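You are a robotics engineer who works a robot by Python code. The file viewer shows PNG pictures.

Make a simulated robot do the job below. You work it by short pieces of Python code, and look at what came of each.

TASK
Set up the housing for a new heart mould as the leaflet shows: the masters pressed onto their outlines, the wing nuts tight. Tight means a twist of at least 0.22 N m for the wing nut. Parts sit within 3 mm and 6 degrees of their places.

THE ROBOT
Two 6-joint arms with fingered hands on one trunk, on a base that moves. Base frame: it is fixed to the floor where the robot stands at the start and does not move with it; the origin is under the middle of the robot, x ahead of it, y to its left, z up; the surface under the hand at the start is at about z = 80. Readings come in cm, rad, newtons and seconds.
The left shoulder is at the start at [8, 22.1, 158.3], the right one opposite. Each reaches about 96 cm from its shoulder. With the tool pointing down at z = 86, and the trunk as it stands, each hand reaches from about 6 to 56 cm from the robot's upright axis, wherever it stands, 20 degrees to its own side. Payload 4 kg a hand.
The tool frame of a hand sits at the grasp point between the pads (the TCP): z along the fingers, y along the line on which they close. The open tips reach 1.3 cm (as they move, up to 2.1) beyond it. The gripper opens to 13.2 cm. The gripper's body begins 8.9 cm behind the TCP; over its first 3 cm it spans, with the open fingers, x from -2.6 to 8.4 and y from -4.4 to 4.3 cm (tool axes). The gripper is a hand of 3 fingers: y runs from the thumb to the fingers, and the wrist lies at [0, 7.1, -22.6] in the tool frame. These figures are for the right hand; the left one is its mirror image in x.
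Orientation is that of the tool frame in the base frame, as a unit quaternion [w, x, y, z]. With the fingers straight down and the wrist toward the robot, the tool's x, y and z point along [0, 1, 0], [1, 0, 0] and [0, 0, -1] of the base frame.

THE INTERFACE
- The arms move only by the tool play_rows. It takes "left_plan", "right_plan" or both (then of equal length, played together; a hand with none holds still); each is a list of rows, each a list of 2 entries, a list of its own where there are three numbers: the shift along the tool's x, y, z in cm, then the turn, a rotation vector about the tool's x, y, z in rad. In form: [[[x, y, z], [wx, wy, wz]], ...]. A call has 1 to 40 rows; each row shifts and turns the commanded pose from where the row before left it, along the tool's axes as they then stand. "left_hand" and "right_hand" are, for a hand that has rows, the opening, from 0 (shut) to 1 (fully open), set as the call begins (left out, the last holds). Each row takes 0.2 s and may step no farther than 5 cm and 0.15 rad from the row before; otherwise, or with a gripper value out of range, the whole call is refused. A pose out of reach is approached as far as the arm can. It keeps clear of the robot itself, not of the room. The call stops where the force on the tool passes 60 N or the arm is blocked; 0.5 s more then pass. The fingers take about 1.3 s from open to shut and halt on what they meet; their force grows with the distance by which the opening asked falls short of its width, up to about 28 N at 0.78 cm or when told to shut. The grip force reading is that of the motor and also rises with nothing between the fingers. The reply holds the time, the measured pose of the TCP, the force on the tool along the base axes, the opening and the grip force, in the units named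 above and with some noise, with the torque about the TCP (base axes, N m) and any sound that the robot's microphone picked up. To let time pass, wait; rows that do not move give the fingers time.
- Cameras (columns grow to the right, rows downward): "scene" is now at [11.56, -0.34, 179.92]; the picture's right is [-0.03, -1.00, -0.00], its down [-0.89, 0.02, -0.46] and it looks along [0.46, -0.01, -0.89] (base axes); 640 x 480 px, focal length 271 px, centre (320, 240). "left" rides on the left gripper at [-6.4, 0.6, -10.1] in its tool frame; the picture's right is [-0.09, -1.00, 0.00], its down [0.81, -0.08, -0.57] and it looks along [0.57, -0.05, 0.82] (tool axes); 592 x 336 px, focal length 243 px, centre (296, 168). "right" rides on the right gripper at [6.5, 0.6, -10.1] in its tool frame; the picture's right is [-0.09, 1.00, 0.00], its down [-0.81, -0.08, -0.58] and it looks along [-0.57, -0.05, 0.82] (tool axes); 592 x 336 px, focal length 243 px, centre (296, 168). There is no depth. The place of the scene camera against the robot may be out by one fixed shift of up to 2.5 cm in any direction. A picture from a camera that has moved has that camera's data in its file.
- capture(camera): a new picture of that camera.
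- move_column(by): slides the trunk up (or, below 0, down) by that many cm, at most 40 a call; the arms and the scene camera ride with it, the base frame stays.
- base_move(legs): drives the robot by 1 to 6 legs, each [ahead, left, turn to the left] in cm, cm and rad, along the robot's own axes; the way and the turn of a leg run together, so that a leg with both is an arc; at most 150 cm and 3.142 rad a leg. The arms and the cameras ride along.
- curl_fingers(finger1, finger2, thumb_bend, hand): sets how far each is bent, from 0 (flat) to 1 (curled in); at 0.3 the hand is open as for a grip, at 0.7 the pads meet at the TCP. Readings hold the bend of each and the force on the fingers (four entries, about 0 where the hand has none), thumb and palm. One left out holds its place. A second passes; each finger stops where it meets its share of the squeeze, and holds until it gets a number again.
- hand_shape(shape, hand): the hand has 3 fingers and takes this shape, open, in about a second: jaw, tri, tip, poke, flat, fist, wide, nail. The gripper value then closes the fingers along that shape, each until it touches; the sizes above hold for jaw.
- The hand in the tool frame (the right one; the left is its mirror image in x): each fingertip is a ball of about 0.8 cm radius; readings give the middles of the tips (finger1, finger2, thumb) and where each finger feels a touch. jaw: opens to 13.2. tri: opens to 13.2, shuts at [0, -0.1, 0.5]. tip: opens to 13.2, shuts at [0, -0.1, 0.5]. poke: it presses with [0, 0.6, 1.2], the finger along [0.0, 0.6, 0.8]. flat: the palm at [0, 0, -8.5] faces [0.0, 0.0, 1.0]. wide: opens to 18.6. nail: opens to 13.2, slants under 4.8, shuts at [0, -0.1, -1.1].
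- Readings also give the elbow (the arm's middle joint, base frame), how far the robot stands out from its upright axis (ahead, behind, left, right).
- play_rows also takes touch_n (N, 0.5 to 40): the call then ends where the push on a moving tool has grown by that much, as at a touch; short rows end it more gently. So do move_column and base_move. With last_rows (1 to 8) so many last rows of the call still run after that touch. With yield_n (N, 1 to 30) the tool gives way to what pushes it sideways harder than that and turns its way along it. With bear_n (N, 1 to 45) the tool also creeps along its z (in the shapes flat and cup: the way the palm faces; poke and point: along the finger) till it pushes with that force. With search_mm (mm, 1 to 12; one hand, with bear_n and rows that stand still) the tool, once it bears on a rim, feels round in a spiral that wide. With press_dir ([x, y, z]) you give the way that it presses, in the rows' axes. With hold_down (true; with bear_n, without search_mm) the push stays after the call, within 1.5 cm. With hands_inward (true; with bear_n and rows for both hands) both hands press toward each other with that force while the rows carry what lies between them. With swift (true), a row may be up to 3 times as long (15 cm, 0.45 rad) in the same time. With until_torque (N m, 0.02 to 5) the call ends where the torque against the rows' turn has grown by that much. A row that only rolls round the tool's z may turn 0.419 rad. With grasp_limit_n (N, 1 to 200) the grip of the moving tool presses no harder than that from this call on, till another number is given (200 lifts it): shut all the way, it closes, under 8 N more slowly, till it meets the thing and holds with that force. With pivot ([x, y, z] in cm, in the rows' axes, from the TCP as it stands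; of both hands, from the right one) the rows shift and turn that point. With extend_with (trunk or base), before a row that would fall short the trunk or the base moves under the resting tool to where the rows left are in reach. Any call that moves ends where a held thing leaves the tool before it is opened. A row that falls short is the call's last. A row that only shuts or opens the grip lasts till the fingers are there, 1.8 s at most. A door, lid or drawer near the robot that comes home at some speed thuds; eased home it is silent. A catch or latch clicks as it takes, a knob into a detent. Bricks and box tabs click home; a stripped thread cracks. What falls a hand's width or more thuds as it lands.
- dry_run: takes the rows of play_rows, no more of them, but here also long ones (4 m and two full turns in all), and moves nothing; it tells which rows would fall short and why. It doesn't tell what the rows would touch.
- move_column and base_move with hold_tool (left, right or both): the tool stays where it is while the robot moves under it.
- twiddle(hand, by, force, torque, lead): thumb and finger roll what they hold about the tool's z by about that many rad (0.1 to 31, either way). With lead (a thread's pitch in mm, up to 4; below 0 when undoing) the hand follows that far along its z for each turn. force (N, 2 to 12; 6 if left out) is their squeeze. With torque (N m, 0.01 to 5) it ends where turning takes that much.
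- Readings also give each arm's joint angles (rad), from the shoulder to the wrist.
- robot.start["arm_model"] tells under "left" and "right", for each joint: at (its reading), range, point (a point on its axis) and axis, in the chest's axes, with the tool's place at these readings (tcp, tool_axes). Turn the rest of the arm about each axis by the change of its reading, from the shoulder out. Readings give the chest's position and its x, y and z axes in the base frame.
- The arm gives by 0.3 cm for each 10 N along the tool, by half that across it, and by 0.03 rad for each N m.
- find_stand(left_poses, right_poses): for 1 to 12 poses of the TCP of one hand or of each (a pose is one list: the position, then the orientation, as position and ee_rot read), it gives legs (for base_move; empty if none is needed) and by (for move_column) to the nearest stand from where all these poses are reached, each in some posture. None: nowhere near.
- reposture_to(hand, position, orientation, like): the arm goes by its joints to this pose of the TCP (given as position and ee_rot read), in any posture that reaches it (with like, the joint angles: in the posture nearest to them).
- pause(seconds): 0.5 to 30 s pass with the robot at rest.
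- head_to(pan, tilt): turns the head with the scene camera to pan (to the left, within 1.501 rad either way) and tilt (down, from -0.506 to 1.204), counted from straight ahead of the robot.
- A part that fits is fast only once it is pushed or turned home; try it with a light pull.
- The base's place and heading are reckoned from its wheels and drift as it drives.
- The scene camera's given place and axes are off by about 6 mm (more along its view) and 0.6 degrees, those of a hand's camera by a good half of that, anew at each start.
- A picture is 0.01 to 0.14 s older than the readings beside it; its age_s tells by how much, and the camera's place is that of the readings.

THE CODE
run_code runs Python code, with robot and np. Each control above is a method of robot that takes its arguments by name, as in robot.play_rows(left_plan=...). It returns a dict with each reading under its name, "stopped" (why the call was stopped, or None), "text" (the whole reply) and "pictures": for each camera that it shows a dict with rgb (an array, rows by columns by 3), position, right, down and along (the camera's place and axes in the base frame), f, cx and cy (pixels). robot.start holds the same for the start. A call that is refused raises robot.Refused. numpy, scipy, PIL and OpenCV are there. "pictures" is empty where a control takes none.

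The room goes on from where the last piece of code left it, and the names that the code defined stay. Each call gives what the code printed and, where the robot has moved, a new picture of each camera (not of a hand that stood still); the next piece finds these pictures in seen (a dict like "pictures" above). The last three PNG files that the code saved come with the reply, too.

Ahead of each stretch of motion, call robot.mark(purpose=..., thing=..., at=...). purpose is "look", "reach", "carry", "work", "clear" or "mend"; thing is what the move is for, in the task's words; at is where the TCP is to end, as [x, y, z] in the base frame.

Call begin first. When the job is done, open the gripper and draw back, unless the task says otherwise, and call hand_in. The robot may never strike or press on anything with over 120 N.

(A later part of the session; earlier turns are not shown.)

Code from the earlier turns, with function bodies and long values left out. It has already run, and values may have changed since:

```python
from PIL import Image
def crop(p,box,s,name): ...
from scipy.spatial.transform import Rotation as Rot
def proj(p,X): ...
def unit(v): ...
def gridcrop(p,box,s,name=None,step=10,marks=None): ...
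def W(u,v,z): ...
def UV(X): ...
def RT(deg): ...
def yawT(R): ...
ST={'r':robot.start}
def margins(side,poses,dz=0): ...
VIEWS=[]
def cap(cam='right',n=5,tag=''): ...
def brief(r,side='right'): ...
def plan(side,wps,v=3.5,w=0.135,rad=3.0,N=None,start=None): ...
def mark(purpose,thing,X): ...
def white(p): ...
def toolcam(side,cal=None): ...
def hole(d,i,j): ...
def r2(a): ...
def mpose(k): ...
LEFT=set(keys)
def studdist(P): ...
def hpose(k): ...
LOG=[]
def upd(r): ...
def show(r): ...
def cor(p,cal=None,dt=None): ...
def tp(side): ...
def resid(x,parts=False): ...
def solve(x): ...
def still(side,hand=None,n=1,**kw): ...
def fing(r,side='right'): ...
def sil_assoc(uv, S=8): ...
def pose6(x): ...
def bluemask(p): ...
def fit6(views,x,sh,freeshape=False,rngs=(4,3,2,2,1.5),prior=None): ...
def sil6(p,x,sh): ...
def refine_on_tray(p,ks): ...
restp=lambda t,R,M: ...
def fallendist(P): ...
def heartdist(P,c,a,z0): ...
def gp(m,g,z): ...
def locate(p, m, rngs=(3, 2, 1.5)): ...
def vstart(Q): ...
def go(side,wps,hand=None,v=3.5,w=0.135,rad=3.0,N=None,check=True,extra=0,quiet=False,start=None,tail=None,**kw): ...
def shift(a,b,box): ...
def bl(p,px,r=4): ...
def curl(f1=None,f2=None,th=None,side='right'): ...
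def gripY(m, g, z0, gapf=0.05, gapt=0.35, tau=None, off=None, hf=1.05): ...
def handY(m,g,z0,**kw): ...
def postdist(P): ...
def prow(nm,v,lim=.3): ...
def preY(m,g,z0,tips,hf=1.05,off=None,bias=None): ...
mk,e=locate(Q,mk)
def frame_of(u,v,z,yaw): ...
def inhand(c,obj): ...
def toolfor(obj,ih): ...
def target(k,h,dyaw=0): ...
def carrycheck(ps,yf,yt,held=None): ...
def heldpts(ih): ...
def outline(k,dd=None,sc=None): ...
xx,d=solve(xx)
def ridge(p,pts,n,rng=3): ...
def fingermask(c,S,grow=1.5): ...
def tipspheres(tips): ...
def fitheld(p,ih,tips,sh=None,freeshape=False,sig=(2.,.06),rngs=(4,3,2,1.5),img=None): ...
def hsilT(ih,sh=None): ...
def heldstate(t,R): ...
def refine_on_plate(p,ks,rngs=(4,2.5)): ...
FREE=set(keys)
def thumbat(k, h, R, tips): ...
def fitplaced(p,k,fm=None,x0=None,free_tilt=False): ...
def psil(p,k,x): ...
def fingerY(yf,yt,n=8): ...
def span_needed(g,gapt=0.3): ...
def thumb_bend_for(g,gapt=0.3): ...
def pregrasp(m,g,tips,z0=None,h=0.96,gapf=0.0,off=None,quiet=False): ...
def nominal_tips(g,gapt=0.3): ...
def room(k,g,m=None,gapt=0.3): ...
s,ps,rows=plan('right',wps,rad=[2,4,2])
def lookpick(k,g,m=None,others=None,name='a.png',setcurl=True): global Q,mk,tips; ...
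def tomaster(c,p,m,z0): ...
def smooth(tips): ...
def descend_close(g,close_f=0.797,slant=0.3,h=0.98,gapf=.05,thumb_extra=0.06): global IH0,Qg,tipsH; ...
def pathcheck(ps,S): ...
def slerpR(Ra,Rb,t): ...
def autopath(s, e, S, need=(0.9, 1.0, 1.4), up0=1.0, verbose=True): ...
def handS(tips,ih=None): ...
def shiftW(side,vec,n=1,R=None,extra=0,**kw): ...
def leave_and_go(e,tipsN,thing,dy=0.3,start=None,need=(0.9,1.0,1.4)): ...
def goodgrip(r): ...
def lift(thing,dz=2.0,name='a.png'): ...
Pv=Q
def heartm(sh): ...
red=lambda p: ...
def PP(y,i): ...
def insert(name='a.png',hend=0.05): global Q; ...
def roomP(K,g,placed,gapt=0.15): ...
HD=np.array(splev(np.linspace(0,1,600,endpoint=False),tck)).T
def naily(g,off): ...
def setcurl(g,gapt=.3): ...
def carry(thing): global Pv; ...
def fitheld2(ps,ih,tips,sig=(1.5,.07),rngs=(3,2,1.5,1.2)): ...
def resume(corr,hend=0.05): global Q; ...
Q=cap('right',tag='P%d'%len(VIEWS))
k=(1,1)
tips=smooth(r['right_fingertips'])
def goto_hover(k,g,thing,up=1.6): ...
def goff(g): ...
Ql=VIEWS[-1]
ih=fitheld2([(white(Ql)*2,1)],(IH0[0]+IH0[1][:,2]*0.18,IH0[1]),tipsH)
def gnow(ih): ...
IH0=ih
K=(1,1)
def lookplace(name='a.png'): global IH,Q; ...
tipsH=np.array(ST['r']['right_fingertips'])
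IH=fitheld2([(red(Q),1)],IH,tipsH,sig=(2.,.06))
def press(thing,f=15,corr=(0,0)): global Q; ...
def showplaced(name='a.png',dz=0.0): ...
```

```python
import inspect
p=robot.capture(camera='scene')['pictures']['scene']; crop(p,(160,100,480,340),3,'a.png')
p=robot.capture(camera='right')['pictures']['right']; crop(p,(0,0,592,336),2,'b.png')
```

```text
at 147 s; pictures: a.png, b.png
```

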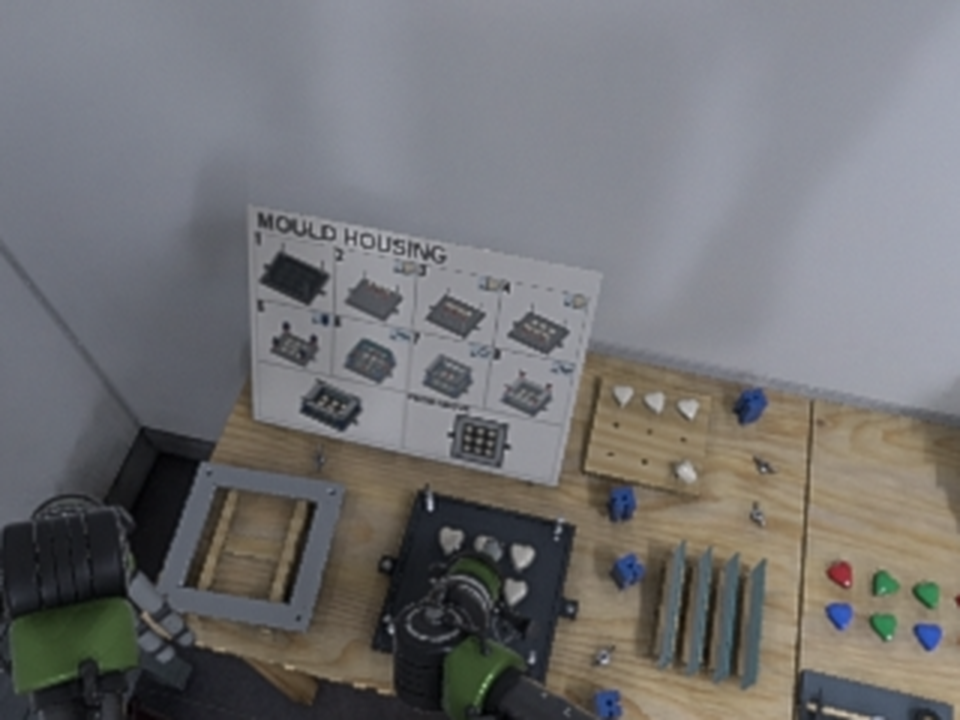

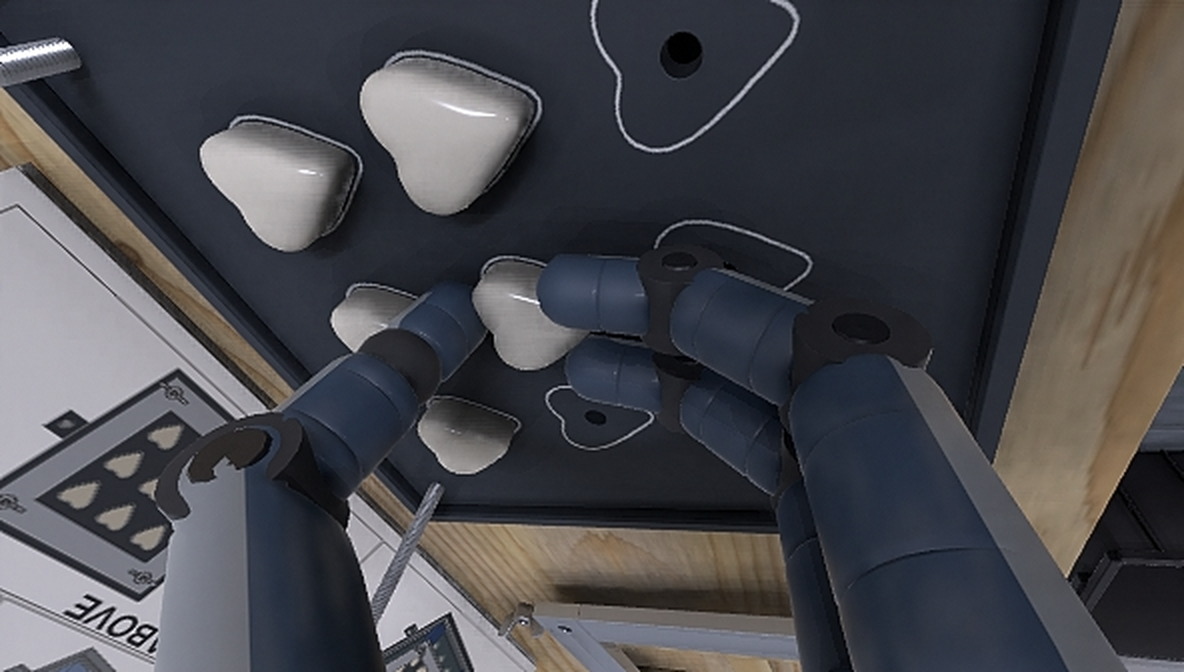

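```python
FREE.discard((1,1)); print(FREE,LEFT)
placed=[(2,0),(2,1),(2,2),(1,0),(1,1)]
for g in (120,125,160,163,166,168,170,172,175,180):
    print(g,room((2,2),g),roomP((1,2),g,placed),'thumb',round(thumb_bend_for(g),3))
print([ (k,np.degrees(mpose(k)[2]).round(1),mpose(k)[:2].round(2)) for k in LEFT])
```

```text
{(0, 1), (1, 2), (0, 0), (0, 2)} {(2, 1), (0, 0), (2, 0), (2, 2)}
120 ({(2, 1): 0.66, 'leaf': -2.45}, [-9]) ({(1, 1): 0.34}, [0.37], [0.24]) thumb 0.47
125 ({(2, 1): 0.81, 'leaf': -1.9}, [-9]) ({(1, 1): 0.45}, [0.38], [0.27]) thumb 0.468
160 ({}, [0.66]) ({(2, 2): 0.33}, [0.65], [0.59]) thumb 0.48
163 ({}, [0.68]) ({(2, 2): 0.27}, [0.69], [0.62]) thumb 0.487
166 ({}, [0.7]) ({(2, 2): 0.17}, [0.72], [0.66]) thumb 0.493
168 ({}, [0.72]) ({(2, 2): 0.11}, [0.75], [0.69]) thumb 0.495
170 ({}, [0.73]) ({(2, 2): 0.05}, [0.77], [0.72]) thumb 0.497
172 ({}, [0.74]) ({(2, 2): -0.03}, [0.8], [0.74]) thumb 0.5
175 ({}, [0.75]) ({(2, 2): -0.16}, [0.84], [0.78]) thumb 0.503
180 ({}, [0.49]) ({(2, 2): -0.22}, [0.89], [0.86]) thumb 0.509
[((2, 1), np.float64(29.0), array([ 83.63, -39.03])), ((0, 0), np.float64(21.5), array([ 74.64, -43.74])), ((2, 0), np.float64(21.3), array([ 83.72, -43.56])), ((2, 2), np.float64(9.2), array([ 83.54, -34.49]))]
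at 147 s; pictures: none, as the robot has not moved
```

```python
g=166; k=(2,2)
a,b=naily(g,goff(g)); dy=(a-b)/2; print(0.777-dy/19,0.777+dy/19)
p0,R0_=tp('right'); mark('clear','master (middle row, middle)',p0+[0,0,2.2])
r=curl(0.775-dy/19,0.775+dy/19,0.494)
P=pregrasp(mpose(k),g,nominal_tips(g),quiet=True); ey=unit(np.r_[P[1][:2,1],0]); e=(P[0]+[0,0,2.3]+ey*.25,P[1])
r=leave_and_go(e,smooth(r['right_fingertips']),'master (middle row, left)',dy=0.2)
```

```text
0.7885619295295663 0.7654380704704338
t148.5 right uvz [ 51.18 -21.78  82.18] yaw 167.9 tilt [12.74  2.71] F [-0.8 -1.1  0.5] w 2.65 gf 0.1 stop: None
   > left_mean force: [-0.01, 0.16, -0.12]
   > right_mean force: [-1.62, -2.7, 1.58]
   > right_touch: [[0.57, -0.75, 0.23], -, -]
   > heard: pop
   tips [[1.2, -0.29, -0.36], [-1.17, -0.16, -0.27], [0.06, -4.24, 0.42]] ff [1.4, 0.1, 0.1, 0.1, 0.0, 0.1] T [-0.01, 0.01, 0.0]
   bend [0.77, 0.76, 0.5]
path 39 cm, rows 15, clear [1.7 6.3 1.6] [[57.1, -24.3, 91.0], [65.0, -30.9, 91.0], [75.3, -32.0, 91.0], [81.3, -34.6, 84.3]]
t152.4 right uvz [ 81.43 -34.51  84.44] yaw 175.1 tilt [11.14 -0.57] F [-0.2 -0.3 -0.6] w 2.5 gf 0.0 stop: None
at 152 s; pictures: scene, right
```

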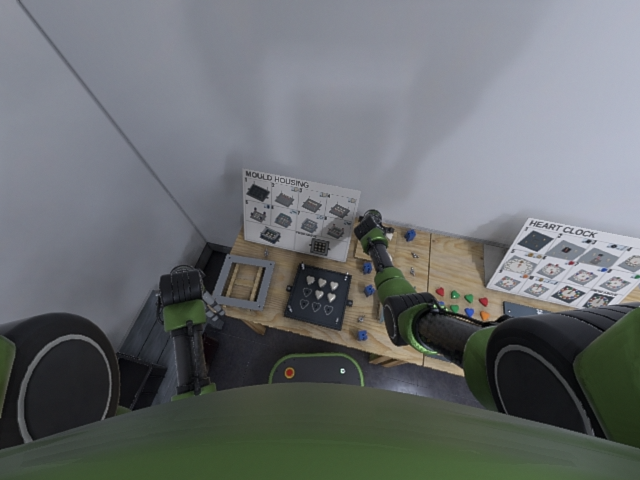

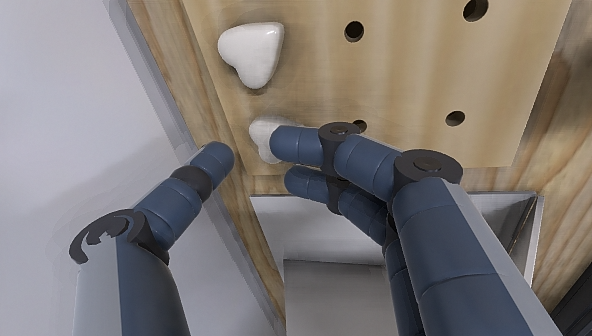

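```python
for L_ in LOG:
    if 'heard' in L_['text']:
        print(L_['t'],[l for l in L_['text'].split('\n') if l.startswith('heard')],UV(np.array(L_['right_position'])).round(1),L_['right_contact_force'])
S=cap('scene',n=12,tag='S%d'%len(VIEWS)); crop(S,(280,255,360,335),10,'a.png')
```

```text
71.4 ['heard: snap'] [ 54.7 -22.1  82.7] [-4.5, 1.7, 15.7]
87.3 ['heard: snap'] [ 55.6 -21.9  82. ] [-0.4, -4.6, 14.2]
107.0 ['heard: snap'] [ 55.4 -17.6  82. ] [-0.6, 0.1, 2.8]
128.2 ['heard: snap'] [ 52.2 -24.6  82. ] [-1.0, 1.3, 2.2]
147.1 ['heard: snap'] [ 51.1 -21.9  82.2] [-1.4, -2.8, 3.6]
148.5 ['heard: pop'] [ 51.1 -21.8  82.1] [-0.5, -1.3, 0.5]
at 152 s; pictures: a.png
```

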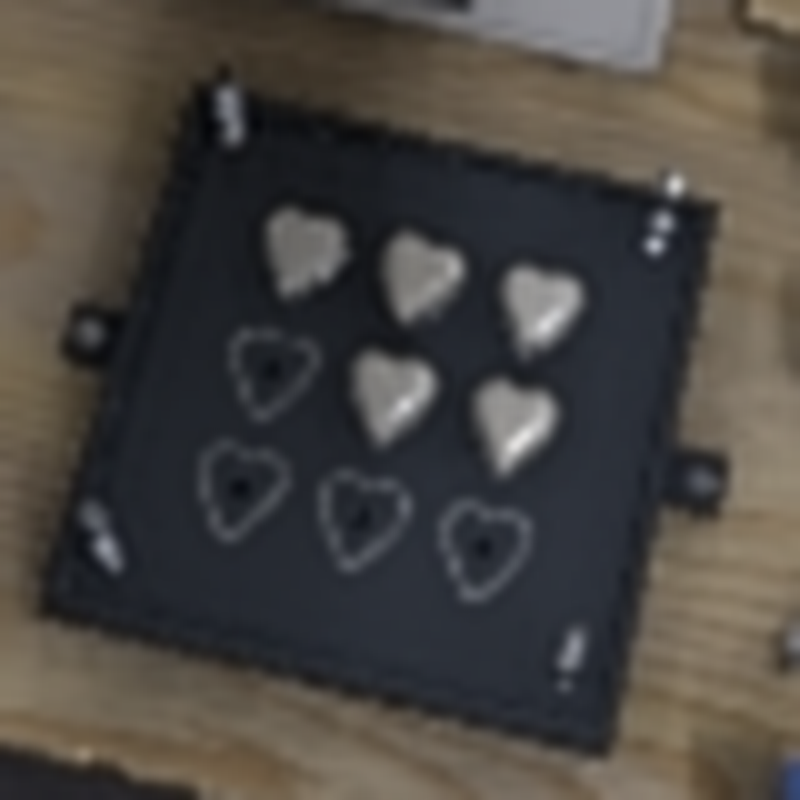

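```python
print(ST['r']['right_fingertips'],ST['r']['right_bend'])
lookpick(k,g,setcurl=False)
P=pregrasp(mk,g,smooth(tips),gapf=.05,h=.98)
```

```text
[[1.18, -0.57, -0.55], [-1.17, -0.29, -0.19], [-0.01, -4.3, 0.44]] [0.78, 0.76, 0.49]
dt [ 0.03  0.04 -0.01] master off [-0.    0.07] turn 9.6 (was 9.2) n [41, 72, 0]
lean 11.1 thumb gap 0.10 dy wanted -0.17 is -0.28
at 152 s; pictures: a.png
```

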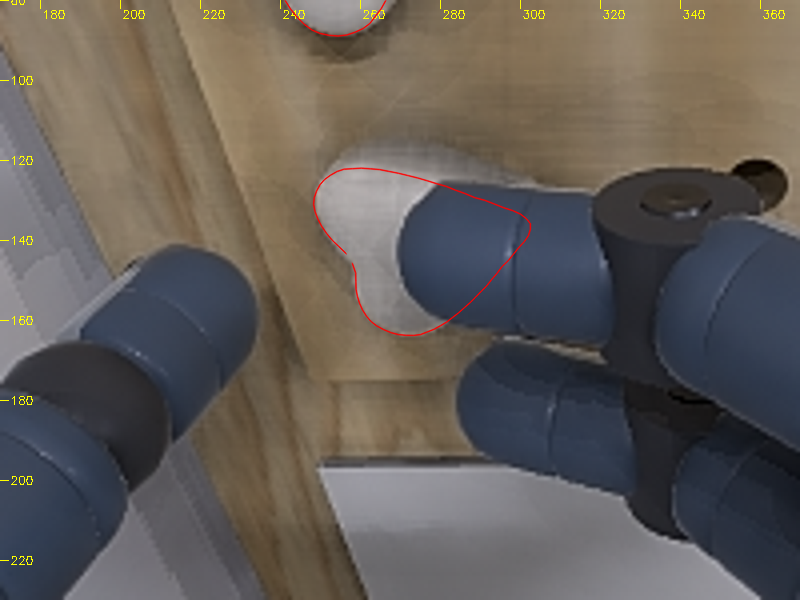

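```python
thing='master (middle row, left)'
mark('reach',thing,P[0])
r=descend_close(g,slant=.2,h=.98,gapf=.03)
if goodgrip(r): lift(thing)
else: print('not good')
```

```text
lean 11.1 thumb gap 0.12 dy wanted -0.17 is -0.28
t154.6 right uvz [ 81.51 -34.61  82.1 ] yaw 175.7 tilt [11.41 -1.02] F [-0.1 -0.1  1.8] w 2.68 gf 0.5 stop: stopped in row 7 (right hand): the force on the tool changed by as much as was asked; the commanded pose now lies on the row's line, as far along as the tool got
   > right_touch: [-, [-1.21, -0.05, 0.55], -]
   > stopped in row 7 (right hand): the force on the tool changed by as much as was asked; the commanded pose now lies on the row's line, as far along as the tool got
t155.8 right uvz [ 81.5  -34.55  82.22] yaw 175.7 tilt [11.27 -1.16] F [1.7 0.4 2.7] w 2.16 gf 7.3 stop: None
   > left_mean force: [0.18, 0.18, 0.12]
   > right_mean force: [0.71, -0.12, 2.17]
   > right_touch: [[0.6, -1.03, 0.06], [-0.73, -0.8, 0.36], [0.01, -3.61, 0.66]]
   tips [[1.17, -0.56, -0.69], [-1.18, -0.32, -0.48], [-0.01, -3.88, 0.55]] ff [2.6, 5.3, 0.1, 0.0, 8.0, 0.0] T [0.06, -0.12, 0.02]
   bend [0.79, 0.77, 0.52]
   contacts in master frame [[-1.15, -0.58, 0.68], [-1.0, 0.75, 0.34], [1.56, -0.65, 0.6]]
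t157.0 right uvz [ 81.55 -34.47  84.  ] yaw 175.9 tilt [10.9 -1.2] F [ 0.5 -0.5 -0.7] w 2.11 gf 8.1 stop: None
   > right_touch: [[0.66, -1.04, 0.05], [-0.67, -0.74, 0.47], [0.12, -3.22, 0.27]]
   tips [[1.21, -0.7, -0.56], [-1.18, -0.32, -0.48], [-0.01, -3.88, 0.55]] ff [3.4, 6.0, 0.1, 0.1, 6.3, 0.0] T [0.0, 0.0, 0.0]
at 157 s; pictures: scene, right, a.png
```

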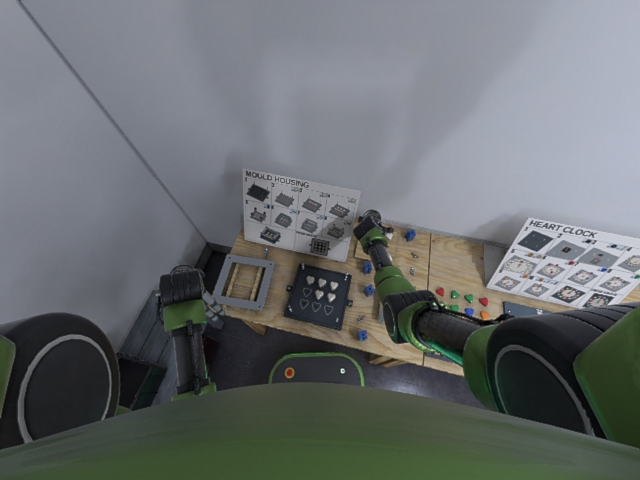

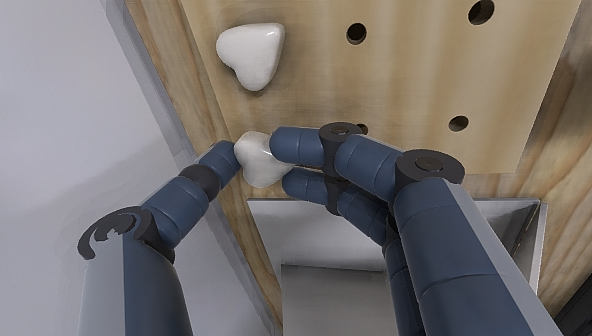

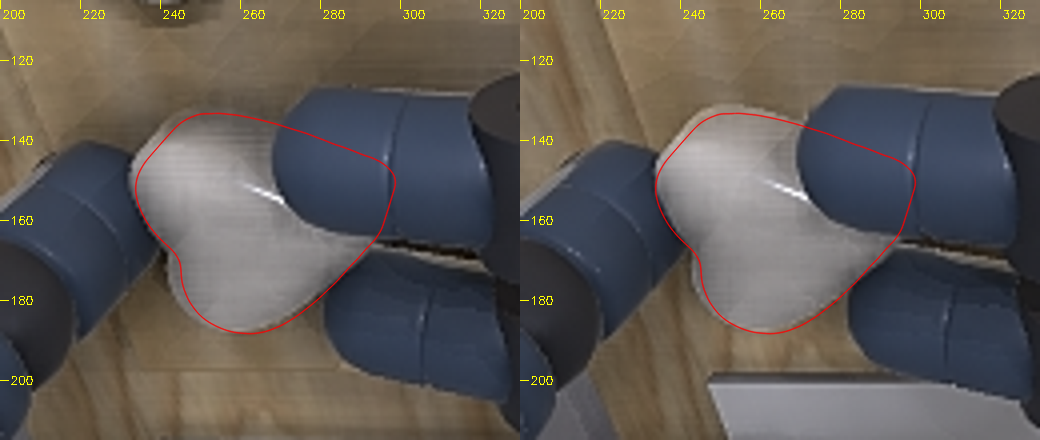

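```python
Ql=VIEWS[-1]; tipsH=np.array(ST['r']['right_fingertips']); ih=fitheld2([(white(Ql)*2,1)],(IH0[0]+IH0[1][:,2]*0.1,IH0[1]),tipsH)
print('g now',gnow(ih))
LEFT.discard(k); IH=IH0=ih; K=(1,2)
r=carry(thing)
```

```text
held: shift [-0.11 -0.17  0.14] rot [-0.8  0.8 -4.4] rms 0.15 n [57] peg in tool [-0.05 -1.84  0.67]
g now 170.37153692504415
path 44 cm, rows 16, clear [1.2 5.1 2.3] [[81.5, -34.5, 89.0], [63.3, -31.2, 90.0], [57.0, -20.8, 90.0], [50.9, -17.4, 85.0]]
t160.6 right uvz [ 50.76 -17.4   84.96] yaw 171.3 tilt [12.26 -1.18] F [ 0.1 -1.2 -0.2] w 2.1 gf 7.2 stop: None
   > right_touch: [[0.65, -1.01, 0.08], [-0.7, -0.85, 0.34], [0.12, -3.23, 0.35]]
   tips [[1.21, -0.7, -0.56], [-1.18, -0.32, -0.48], [0.09, -3.77, 0.36]] ff [3.1, 5.6, 0.1, 0.0, 6.2, 0.0] T [-0.01, -0.02, -0.02]
plate fit: n 133 rms 0.25 dt [-0.04 -0.07 -0.12]
held: shift [-0.03 -0.02  0.02] rot [-0.4  0.6 -0.2] rms 0.19 n [58] peg in tool [-0.03 -1.82  0.65]
held: shift [-0.03 -0.02  0.02] rot [-0.4  0.8 -0.1] rms 0.17 n [58, 60] peg in tool [-0.03 -1.82  0.65]
('off', array([-0.24, -0.07]), 'h 2.92', 'yaw -0.2', 'tilt', array([0.4, 0.4]))
at 161 s; pictures: scene, right, a.png
```

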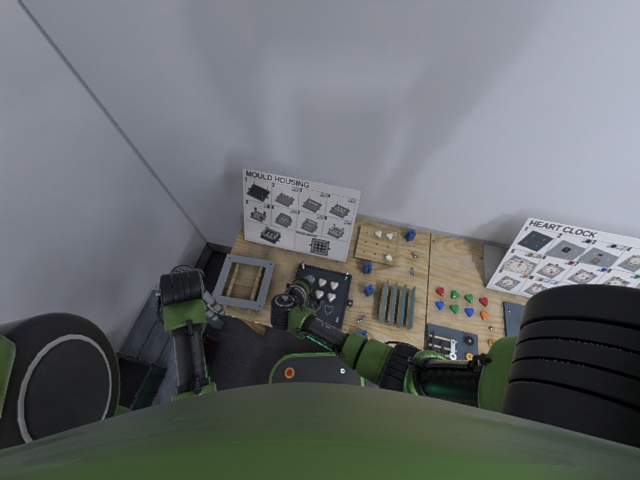

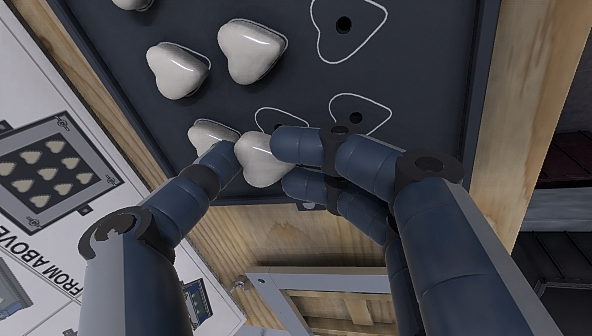

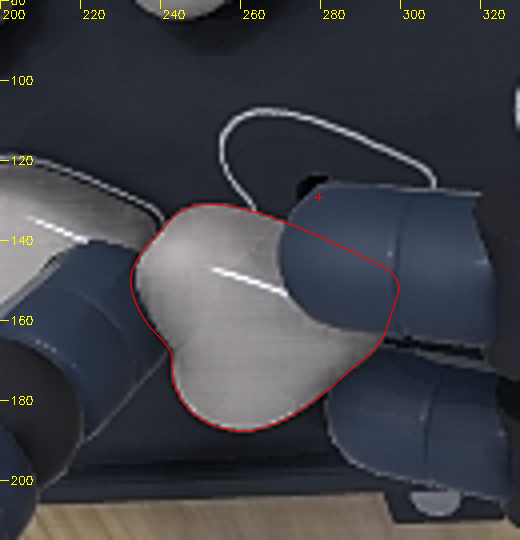

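```python
xa,sa=fitplaced(Pv,(1,1),free_tilt=True); xb,sb=fitplaced(Pv,(2,1),free_tilt=True)
gridcrop(Pv,(130,0,310,120),6,'b.png',step=20)
r=insert()
```

```text
placed (1, 1) off [-0.01 -0.    0.04] yaw -2.3 tilt [-0.8  0.8] rms 0.30 n 87
placed (2, 1) off [-0.    0.04  0.07] yaw -13.0 tilt [-1.6  0.3] rms 0.24 n 77
t163.9 right uvz [ 50.94 -17.46  82.12] yaw 171.6 tilt [12.44 -0.82] F [ 0.9 -2.5  0.5] w 2.1 gf 9.5 stop: stopped in row 12 (right hand): the force on the tool changed by as much as was asked; the commanded pose now lies on the row's line, as far along as the tool got
   > right_touch: [[0.78, -1.01, 0.21], [-0.66, -0.85, 0.43], [0.27, -3.4, 0.56]]
   > heard: snap
   > stopped in row 12 (right hand): the force on the tool changed by as much as was asked; the commanded pose now lies on the row's line, as far along as the tool got
   tips [[1.21, -0.7, -0.56], [-1.18, -0.32, -0.48], [0.09, -3.77, 0.36]] ff [4.6, 4.5, 0.0, 0.0, 9.1, 0.0] T [-0.03, -0.02, 0.0]
plate fit: n 78 rms 0.16 dt [-0.02  0.06 -0.12]
('off', array([-0.01, -0.01]), 'h 0.08', 'yaw 0.1', 'tilt', array([0.2, 0.1]))
at 164 s; pictures: scene, right, b.png, a.png
```

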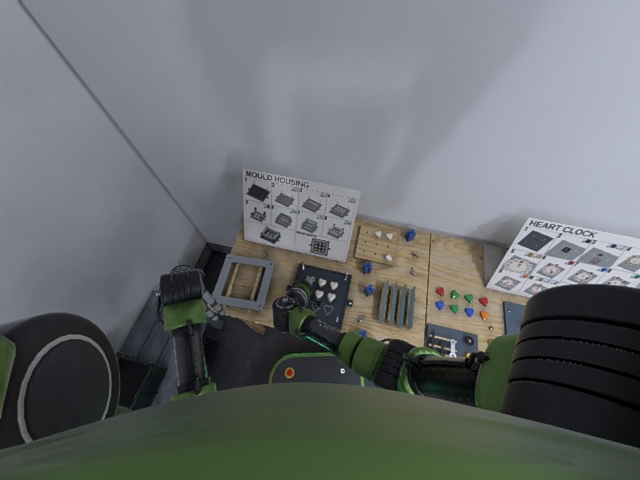

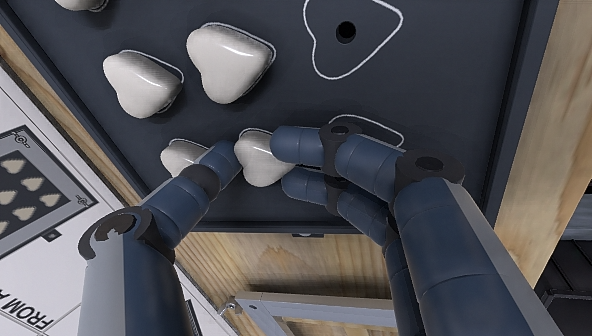

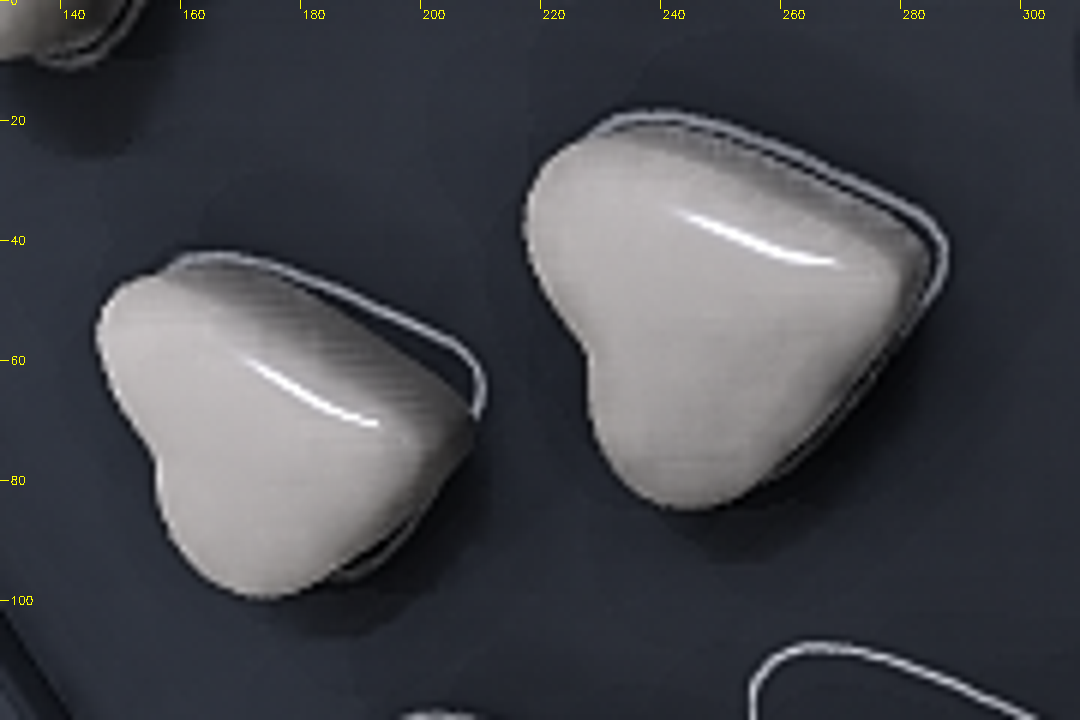

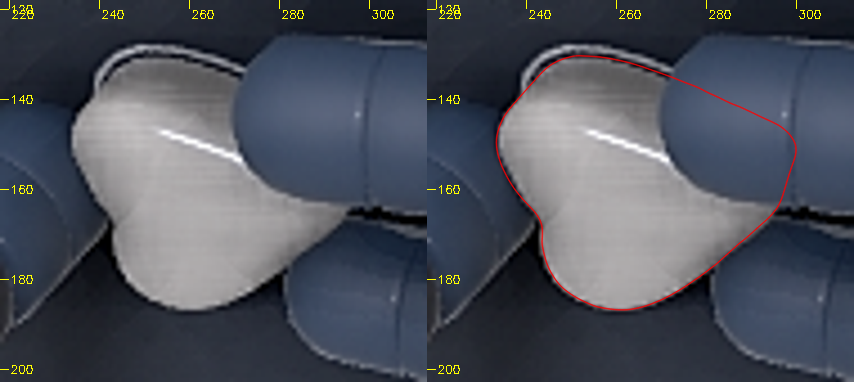

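```python
FREE.discard(K)
def clearP(pos,R,tips,ks,yaws={}):
    S=fingerY(tips[:2,1],tips[2,1]); P=np.c_[UV(pos+S[:,:3]@R.T),S[:,3]]
    return {j:round(float(heartdist(P[P[:,2]<85],hpose(j)[:2],hpose(j)[2]+np.radians(yaws.get(j,0)),d['plate'][2]-.05)),2) for j in ks}
Pm=[v for v in VIEWS if v['tag'].startswith('P') and v['cam']=='right']
print([(v['tag'],UV(cor(v)['t']).round(2).tolist(),round(yawT(v['R'])%360,1)) for v in Pm[-6:]])
Qm=Pm[-3]; c=cor(Qm)
print('MM grip',clearP(c['t'],c['R'],np.array([[1.26,-.61,-.71],[-1.26,-.26,-.54],[0,-3.86,.41]]),[(2,1),(1,1)]))
print('MM open',clearP(c['t'],c['R'],np.array([[1.2,-.29,-.36],[-1.17,-.16,-.27],[0,-4.24,.42]]),[(2,1),(1,1)]),clearP(c['t'],c['R'],np.array([[1.2,-.29,-.36],[-1.17,-.16,-.27],[0,-4.24,.42]]),[(2,1)],{(2,1):-13}))
fmk=fingermask(toolcam('right'),fingerY(np.array([-.6,-.3]),-3.85,12),2)
fitplaced(Qm,(2,1),fm=fmk)
c=cor(Q); print('now',clearP(c['t'],c['R'],np.array(ST['r']['right_fingertips']),[(2,2),(1,2),(1,1),(2,1)]),ST['r']['right_bend'])
for j in [(2,2),(2,1),(1,1)]: fitplaced(Q,j,fm=fmk,x0=[0,0,0,-.2 if j==(2,1) else 0,0,0])
a=gridcrop(Qm,(150,110,270,200),5,step=20); b=gridcrop(Q,(150,110,270,200),5,step=20); Image.fromarray(np.hstack([a,b])).save('a.png')
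```

```text
[('P61', [52.29, -24.62, 81.78], np.float64(113.3)), ('P65', [51.0, -21.47, 84.82], np.float64(167.9)), ('P66', [51.16, -21.82, 82.43], np.float64(168.0)), ('P67', [51.11, -21.85, 82.16], np.float64(167.9)), ('P72', [50.69, -17.45, 84.84], np.float64(171.3)), ('P73', [50.93, -17.4, 82.0], np.float64(171.6))]
MM grip {(2, 1): 0.16, (1, 1): -0.11}
MM open {(2, 1): -0.07, (1, 1): -0.09} {(2, 1): 0.14}
placed (2, 1) off [0.01 0.   0.06] yaw -4.2 tilt [ 0. -0.] rms 0.16 n 22
now {(2, 2): 0.15, (1, 2): -0.2, (1, 1): 1.92, (2, 1): 2.96} [0.78, 0.77, 0.53]
placed (2, 2) off [-0.    0.02  0.04] yaw -5.7 tilt [-0. -0.] rms 0.24 n 30
placed (2, 1) off [0.04 0.05 0.01] yaw -11.4 tilt [-0.1  0. ] rms 0.25 n 66
placed (1, 1) off [ 0.02  0.01 -0.01] yaw -1.0 tilt [-0.  0.] rms 0.20 n 83
at 164 s; pictures: a.png
```

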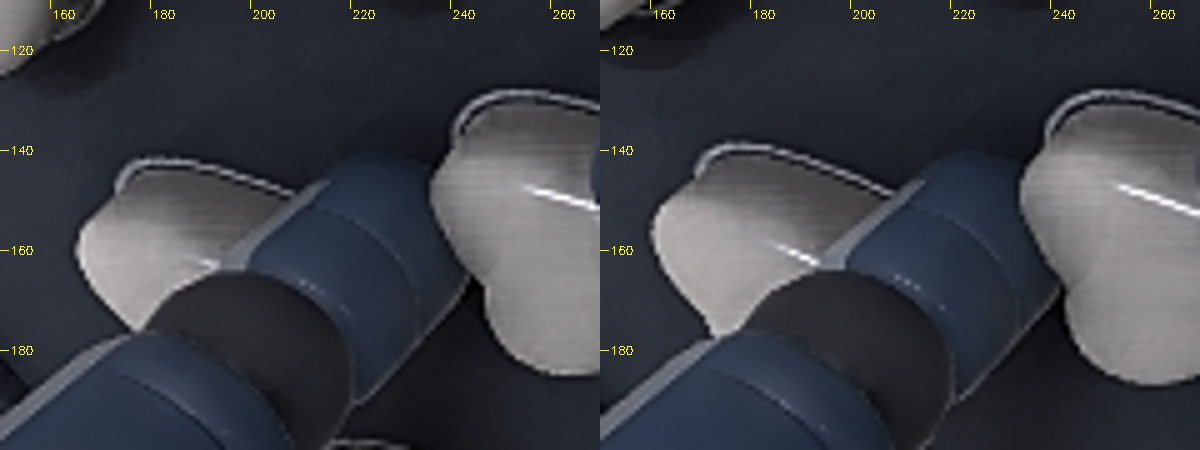

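```python
def clear2(pos,R,tips,ks,yaws={},n=8):
    S=fingerY(tips[:2,1],tips[2,1],n); P=np.c_[UV(pos+S[:,:3]@R.T),S[:,3]]; nf=2*4*n; out={}
    for nm,PP_ in (('f',P[:nf]),('t',P[nf:])):
        for j in ks:
            v=float(heartdist(PP_[PP_[:,2]<85],hpose(j)[:2],hpose(j)[2]+np.radians(yaws.get(j,0)),d['plate'][2]-.05))
            if v<.9: out[nm+str(j)]=round(v,2)
    out['stud']=round(float(min(studdist(P+[0,0,dz,0]) for dz in (0,2,4))),1)
    return out
oth=[(2,0),(2,2),(1,0),(1,1),(1,2)]
for g_2 in (105,110,115,120,125,130,135,140,145,150,155,160,200,210,220,230,240):
    tp_=nominal_tips(g_2,.3); o=[]
    for a in (-12,0):
        m=hpose((2,1))+[0,0,np.radians(a)]; pos,R=pregrasp(m,g_2,tp_,z0=d['plate'][2],quiet=True,gapf=.05)
        o.append((clear2(pos,R,tp_,oth),margins('right',[(pos,R)])))
    print(g_2,o)
```

```text
105 [({'f(2, 2)': -0.48, 't(2, 0)': -0.34, 'stud': 2.0}, [-9]), ({'f(2, 2)': -0.59, 'f(1, 2)': 0.48, 't(2, 0)': -0.24, 'stud': 3.1}, [0.34])]
110 [({'f(2, 2)': -0.57, 'f(1, 2)': 0.83, 't(2, 0)': -0.41, 'stud': 2.4}, [0.26]), ({'f(2, 2)': -0.57, 'f(1, 1)': 0.77, 'f(1, 2)': 0.3, 't(2, 0)': -0.07, 'stud': 3.6}, [0.35])]
115 [({'f(2, 2)': -0.59, 'f(1, 2)': 0.57, 't(2, 0)': -0.35, 'stud': 2.9}, [0.35]), ({'f(2, 2)': -0.51, 'f(1, 1)': 0.59, 'f(1, 2)': 0.19, 't(2, 0)': 0.1, 'stud': 4.2}, [0.36])]
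120 [({'f(2, 2)': -0.58, 'f(1, 1)': 0.84, 'f(1, 2)': 0.36, 't(2, 0)': -0.2, 'stud': 3.4}, [0.34]), ({'f(2, 2)': -0.41, 'f(1, 1)': 0.39, 'f(1, 2)': 0.17, 't(2, 0)': 0.25, 'stud': 4.6}, [0.39])]
125 [({'f(2, 2)': -0.52, 'f(1, 1)': 0.59, 'f(1, 2)': 0.17, 't(2, 0)': -0.04, 'stud': 4.0}, [0.35]), ({'f(2, 2)': -0.23, 'f(1, 1)': 0.11, 'f(1, 2)': 0.24, 't(2, 0)': 0.37, 'stud': 4.6}, [0.41])]
130 [({'f(2, 2)': -0.4, 'f(1, 1)': 0.33, 'f(1, 2)': 0.11, 't(2, 0)': 0.06, 'stud': 4.6}, [0.37]), ({'f(2, 2)': 0.02, 'f(1, 1)': -0.16, 'f(1, 2)': 0.4, 't(2, 0)': 0.51, 'stud': 4.7}, [0.45])]
135 [({'f(2, 2)': -0.26, 'f(1, 1)': 0.13, 'f(1, 2)': 0.18, 't(2, 0)': 0.23, 'stud': 4.6}, [0.4]), ({'f(2, 2)': 0.26, 'f(1, 1)': -0.36, 'f(1, 2)': 0.56, 't(2, 0)': 0.72, 'stud': 4.8}, [0.49])]
140 [({'f(2, 2)': -0.07, 'f(1, 1)': -0.09, 'f(1, 2)': 0.32, 't(2, 0)': 0.43, 'stud': 4.7}, [0.43]), ({'f(2, 2)': 0.51, 'f(1, 1)': -0.5, 'f(1, 2)': 0.35, 'stud': 4.9}, [0.54])]
145 [({'f(2, 2)': 0.16, 'f(1, 1)': -0.28, 'f(1, 2)': 0.52, 't(2, 0)': 0.64, 'stud': 4.8}, [0.47]), ({'f(2, 2)': 0.74, 'f(1, 1)': -0.57, 'f(1, 2)': 0.22, 'stud': 5.1}, [0.59])]
150 [({'f(2, 2)': 0.41, 'f(1, 1)': -0.45, 'f(1, 2)': 0.43, 't(2, 0)': 0.86, 'stud': 4.9}, [0.52]), ({'f(1, 1)': -0.58, 'f(1, 2)': 0.17, 'stud': 5.2}, [0.64])]
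155 [({'f(2, 2)': 0.65, 'f(1, 1)': -0.55, 'f(1, 2)': 0.27, 'stud': 5.0}, [0.56]), ({'f(1, 1)': -0.55, 'f(1, 2)': 0.21, 'stud': 5.4}, [0.7])]
160 [({'f(1, 1)': -0.58, 'f(1, 2)': 0.23, 'stud': 5.1}, [0.62]), ({'f(1, 1)': -0.55, 'f(1, 2)': 0.4, 'stud': 5.6}, [0.76])]
200 [({'f(1, 1)': -0.53, 'stud': 6.1}, [1.03]), ({'f(1, 0)': 0.4, 'f(1, 1)': -0.55, 'stud': 5.6}, [0.98])]
210 [({'f(1, 0)': 0.39, 'f(1, 1)': -0.56, 'stud': 5.7}, [0.99]), ({'f(1, 0)': 0.17, 'f(1, 1)': -0.58, 'stud': 5.2}, [0.71])]
220 [({'f(1, 0)': 0.17, 'f(1, 1)': -0.57, 'stud': 5.3}, [0.78]), ({'f(2, 0)': 0.51, 'f(1, 0)': 0.35, 'f(1, 1)': -0.5, 'stud': 4.9}, [0.13])]
230 [({'f(2, 0)': 0.6, 'f(1, 0)': 0.3, 'f(1, 1)': -0.53, 'stud': 5.0}, [0.27]), ({'f(2, 0)': 0.02, 'f(1, 0)': 0.4, 'f(1, 1)': -0.16, 't(2, 2)': 0.51, 'stud': 4.7}, [0.31])]
240 [({'f(2, 0)': -0.0, 'f(1, 0)': 0.45, 'f(1, 1)': -0.11, 't(2, 2)': 0.74, 'stud': 4.8}, [0.2]), ({'f(2, 0)': -0.41, 'f(1, 0)': 0.17, 'f(1, 1)': 0.39, 't(2, 2)': 0.25, 'stud': 4.6}, [0.82])]
at 164 s; pictures: none, as the robot has not moved
```

```python
p0,R0_=tp('right'); mark('clear','master (middle row, left)',p0+[0,0,2.2])
r=curl(0.772,0.760,0.527)
```

```text
t165.1 right uvz [ 51.12 -17.31  82.2 ] yaw 171.5 tilt [12.44 -0.67] F [ 1.5 -0.5  1.7] w 2.28 gf 2.5 stop: None
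   > left_mean force: [0.04, -0.07, -0.03]
   > right_mean force: [1.16, -1.04, 0.32]
   > right_touch: [[0.59, -0.79, 0.21], [-0.62, -0.85, -0.21], [0.1, -3.32, 0.56]]
   > heard: pop
   tips [[1.18, -0.42, -0.46], [-1.2, -0.41, -0.2], [0.08, -3.85, 0.52]] ff [1.6, 0.3, 0.0, 0.0, 3.2, 0.0] T [-0.02, -0.02, 0.0]
   bend [0.77, 0.77, 0.53]
at 165 s; pictures: scene
```

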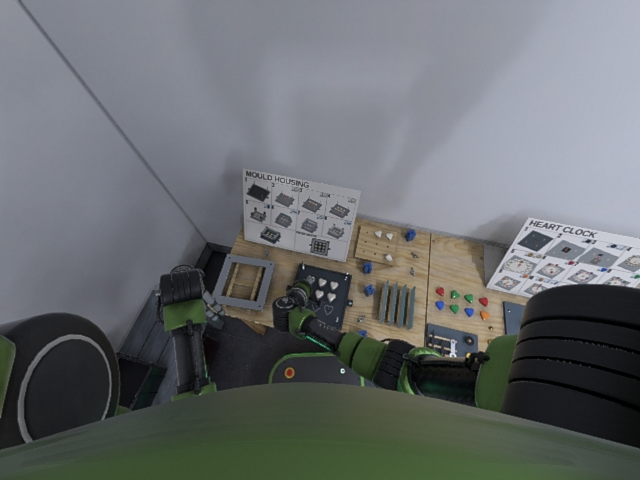

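```python
Q0=Q; Q=cap('right',n=8,tag='P%d'%len(VIEWS)); refine_on_plate(Q,FREE)
for j in [(2,2),(2,1),(1,1),(1,2)]:
    for q_ in (Q0,Q): fitplaced(q_,j,fm=fmk,x0=[0,0,0,-.2 if j==(2,1) else 0,0,0],free_tilt=True)
print(UV(cor(Q0)['t']),UV(cor(Q)['t']))
a=gridcrop(Q0,(150,110,320,200),6,step=20); b=gridcrop(Q,(150,110,320,200),6,step=20); Image.fromarray(np.vstack([a,b])).save('a.png')
```

```text
plate fit: n 78 rms 0.15 dt [-0.17 -0.08 -0.15]
placed (2, 2) off [-0.    0.02  0.04] yaw -5.5 tilt [ 0.4 -0.8] rms 0.21 n 32
placed (2, 2) off [-0.    0.02  0.06] yaw -8.6 tilt [ 0.4 -0.6] rms 0.32 n 34
placed (2, 1) off [0.02 0.05 0.03] yaw -12.9 tilt [-1.4  1.6] rms 0.23 n 70
placed (2, 1) off [0.03 0.04 0.03] yaw -13.2 tilt [-1.4  1.3] rms 0.23 n 71
placed (1, 1) off [0.   0.01 0.01] yaw -1.1 tilt [-0.1  1.5] rms 0.19 n 87
placed (1, 1) off [0.   0.   0.01] yaw -1.1 tilt [0.1 1.1] rms 0.20 n 83
placed (1, 2) off [-0.   -0.02  0.05] yaw -0.0 tilt [-1.2  1.3] rms 0.17 n 42
placed (1, 2) off [ 0.   -0.02  0.02] yaw -1.0 tilt [-0.5 -0.5] rms 0.21 n 44
[ 50.92656185 -17.40190578  81.99822965] [ 50.9405914  -17.34530751  82.04859599]
at 165 s; pictures: a.png
```

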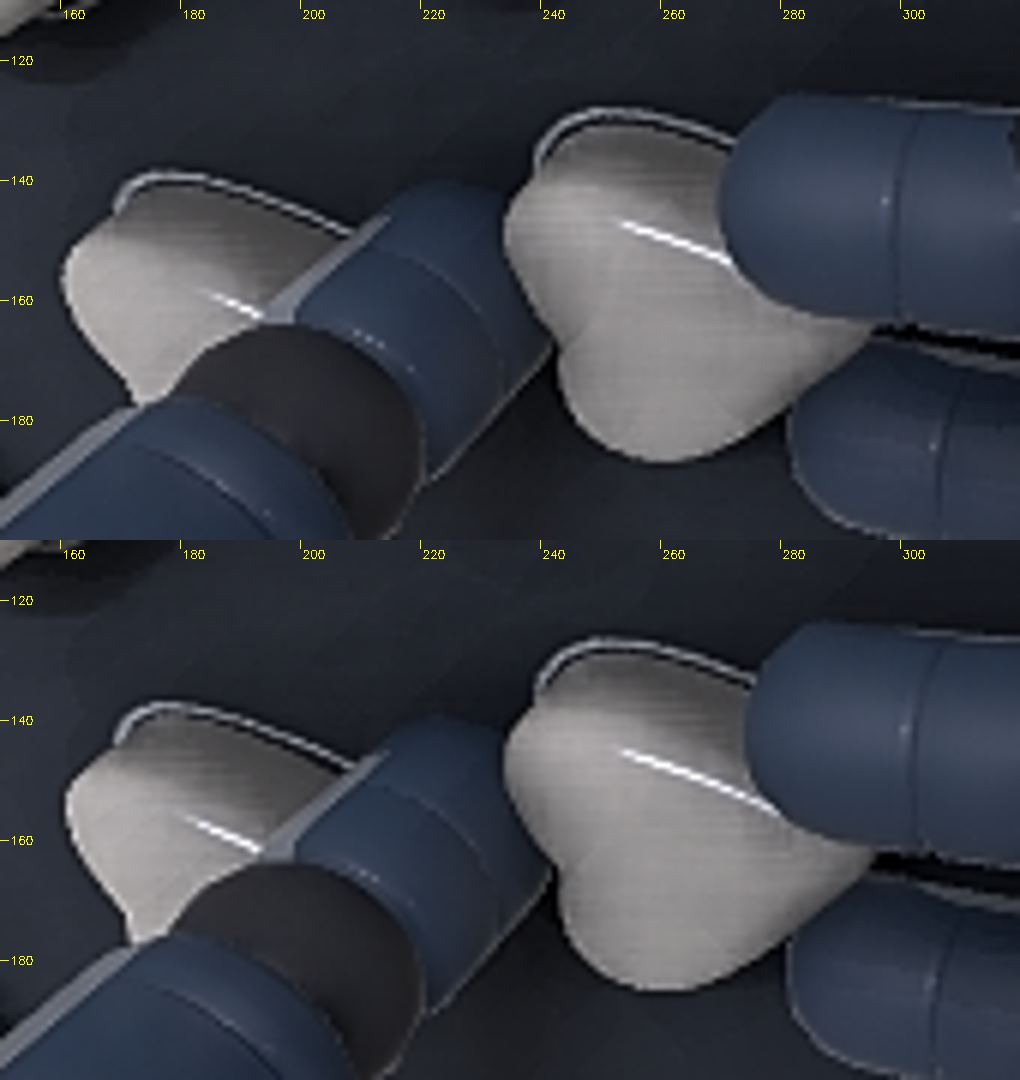

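```python
sel=HD[(HD[:,1]>0)&(HD[:,0]<0.3)]; sel=sel[np.argsort(sel[:,0])]; print(sel[::max(1,len(sel)//14)].round(2).tolist())
def flankball(s_u=-0.95,r=0.77,sg=1):
    P_=HD[(HD[:,1]*sg>0)&(np.abs(HD[:,0]-s_u)<.2)]; c=P_.mean(0); t=np.linalg.svd(P_-c)[2][0]; n=np.array([-t[1],t[0]]); n*=np.sign(n@c); return c+n*r,n,abs(c[0]*n[1]-c[1]*n[0])
for su in (-1.2,-1.05,-.9,-.7): print(su,flankball(su))
TH=np.array([0,-3.82,0.42])
def thumbpose(K_,pt,a,h,yaw=195,lean=0):
    hp=hpose(K_); c=hp[:2]+r2(hp[2]+np.radians(a))@np.array(pt); R=RT(yaw)@Rot.from_rotvec([np.radians(lean),0,0]).as_matrix()
    return W(c[0],c[1],d['plate'][2]+h)-R@TH,R
b_,n_,arm=flankball(-1.0)
tq=np.array([[1.2,-1.6,-1.7],[-1.2,-1.6,-1.7],TH])
for K_,a0 in (((2,2),-8.6),((2,1),-13)):
    for pt,a in ((b_+n_*.3,a0),(b_,a0),(b_,0)):
        P=thumbpose(K_,pt,a,1.12); print(K_,a,clear2(*P,tq,[(2,2),(2,1),(2,0),(1,2),(1,1),(1,0)],{K_:a}),margins('right',[P]))
```

```text
[[-1.67, 0.01], [-1.61, 0.17], [-1.5, 0.29], [-1.37, 0.39], [-1.24, 0.49], [-1.1, 0.58], [-0.97, 0.68], [-0.83, 0.78], [-0.7, 0.87], [-0.56, 0.96], [-0.42, 1.05], [-0.27, 1.13], [-0.12, 1.2], [0.03, 1.27], [0.18, 1.32]]
-1.2 (array([-1.64306658,  1.13885314]), array([-0.57868453,  0.81555148]), np.float64(0.6809686966803918))
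-1.05 (array([-1.4962075,  1.2455111]), array([-0.57750016,  0.81639057]), np.float64(0.50220683315088))
-0.9 (array([-1.36983673,  1.33661557]), array([-0.60327436,  0.79753372]), np.float64(0.28614508182190834))
-0.7 (array([-1.13057828,  1.50581238]), array([-0.55576236,  0.83134121]), np.float64(0.10302247085775751))
(2, 2) -8.6 {'t(2, 2)': 0.31, 'stud': 2.0} [1.0]
(2, 2) -8.6 {'t(2, 2)': 0.02, 'stud': 2.0} [1.0]
(2, 2) 0 {'t(2, 2)': 0.02, 'stud': 2.3} [1.0]
(2, 1) -13 {'t(2, 1)': 0.31, 'stud': 5.1} [0.93]
(2, 1) -13 {'t(2, 1)': 0.02, 'stud': 5.3} [0.92]
(2, 1) 0 {'t(2, 1)': 0.02, 'stud': 5.7} [0.92]
at 165 s; pictures: none, as the robot has not moved
```

```python
b_,n_,arm=flankball(-1.3); print(b_,n_,arm)
e255=np.array([np.cos(np.radians(255)),np.sin(np.radians(255))]); st_=b_-e255*.5
for K_,a0 in (((2,2),-8.6),((2,1),-13)):
    for pt,a in ((st_,a0),(b_,a0),(b_,0)):
        P=thumbpose(K_,pt,a,1.12); print(K_,a,clear2(*P,tq,[(2,2),(2,1),(2,0),(1,2),(1,1),(1,0)],{K_:a}),margins('right',[P]))
s=vstart(Q); Ph=thumbpose((2,2),st_,-8.6,2.5); print(UV(s[0]),UV(Ph[0]))
mark('mend','master (back row, left)',thumbpose((2,2),b_,0,1.12)[0])
wps=[(s[0]+[0,0,1.8],s[1]),(Ph[0]+[0,0,.3],Ph[1]),Ph]
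s0,ps,rows=plan('right',[wps[0],Ph],v=.7,w=.1,rad=.7,start=s); print(len(rows),[min(list(clear2(*p_,np.array(ST['r']['right_fingertips']),[(2,2),(1,2)]).values())) for p_ in ps])
r=go('right',[wps[0],Ph],v=.7,w=.1,rad=.7,start=s); fing(r)
```

```text
[-1.75698786  1.05870785] [-0.59079873  0.80681898] 0.7920878990146851
(2, 2) -8.6 {'t(2, 2)': 0.33, 'stud': 2.0} [1.0]
(2, 2) -8.6 {'t(2, 2)': 0.02, 'stud': 2.4} [1.0]
(2, 2) 0 {'t(2, 2)': 0.02, 't(1, 2)': 0.75, 'stud': 2.7} [1.0]
(2, 1) -13 {'t(2, 1)': 0.33, 'stud': 5.1} [0.93]
(2, 1) -13 {'t(2, 1)': 0.02, 'stud': 5.6} [0.93]
(2, 1) 0 {'t(2, 1)': 0.02, 't(1, 1)': 0.75, 'stud': 6.0} [0.93]
[ 50.9405914  -17.34530751  82.04859599] [ 52.23293343 -16.79622731  84.60007379]
Traceback (most recent call last):
  File "code117", line 9, in <module>
    s0,ps,rows=plan('right',[wps[0],Ph],v=.7,w=.1,rad=.7,start=s); print(len(rows),[min(list(clear2(*p_,np.array(ST['r']['right_fingertips']),[(2,2),(1,2)]).values())) for p_ in ps])
                                                                                             ~~~~~~^^^^^^^^^^^^^^^^^^^^^^^^^^^^^^^^^^^^^^^^^^^^^^^^^^^^^^^^^
  File "code113", line 5, in clear2
    v=float(heartdist(PP_[PP_[:,2]<85],hpose(j)[:2],hpose(j)[2]+np.radians(yaws.get(j,0)),d['plate'][2]-.05))
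            ~~~~~~~~~^^^^^^^^^^^^^^^^^^^^^^^^^^^^^^^^^^^^^^^^^^^^^^^^^^^^^^^^^^^^^^^^^^^^^^^^^^^^^^^^^^^^^^^
  File "code41", line 6, in heartdist
    return (np.hypot(np.maximum(dd+.42,0),np.maximum(P[:,2]-(z0+.83),0))-.42-P[:,3]).min()
           ~~~~~~~~~~~~~~~~~~~~~~~~~~~~~~~~~~~~~~~~~~~~~~~~~~~~~~~~~~~~~~~~~~~~~~~~~~~~~^^
ValueError: zero-size array to reduction operation minimum which has no identity
at 165 s; pictures: none, as the robot has not moved
```

```python
def clear2(pos,R,tips,ks,yaws={},n=8):
    S=fingerY(tips[:2,1],tips[2,1],n); P=np.c_[UV(pos+S[:,:3]@R.T),S[:,3]]; nf=2*4*n; out={}
    for nm,PP_ in (('f',P[:nf]),('t',P[nf:])):
        PP_=PP_[PP_[:,2]<85.5]
        if len(PP_)==0: continue
        for j in ks:
            v=float(heartdist(PP_,hpose(j)[:2],hpose(j)[2]+np.radians(yaws.get(j,0)),d['plate'][2]-.05))
            if v<.9: out[nm+str(j)]=round(v,2)
    out['stud']=round(float(min(studdist(P+[0,0,dz,0]) for dz in (0,2,4))),1)
    return out
wps=[(s[0]+[0,0,1.9],s[1]),Ph]
s0,ps,rows=plan('right',wps,v=.7,w=.1,rad=.5,start=s); cl=[min(list(clear2(*p_,np.array(ST['r']['right_fingertips']),[(2,2),(1,2)],{(2,2):-8.6}).values())) for p_ in ps]; print(len(rows),cl)
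assert min(cl[3:])>.3
r=go('right',wps,v=.7,w=.1,rad=.5,start=s); fing(r)
```

```text
9 [-0.06, 0.28, 0.77, 0.87, 0.82, 0.83, 2.7, 2.3, 2.1]
t166.4 right uvz [ 51.13 -17.29  83.3 ] yaw 171.9 tilt [12.28 -0.84] F [-0.7  0.6  0. ] w 2.25 gf 0.2 stop: stopped in row 5 (right hand): the held thing left the tool; the commanded pose is now the measured one
   > stopped in row 5 (right hand): the held thing left the tool; the commanded pose is now the measured one
   tips [[1.17, -0.38, -0.37], [-1.16, -0.25, -0.28], [0.04, -3.93, 0.33]] ff [0.0, 0.1, 0.0, 0.0, 0.0, 0.1] T [-0.02, -0.01, 0.01]
at 166 s; pictures: scene, right
```

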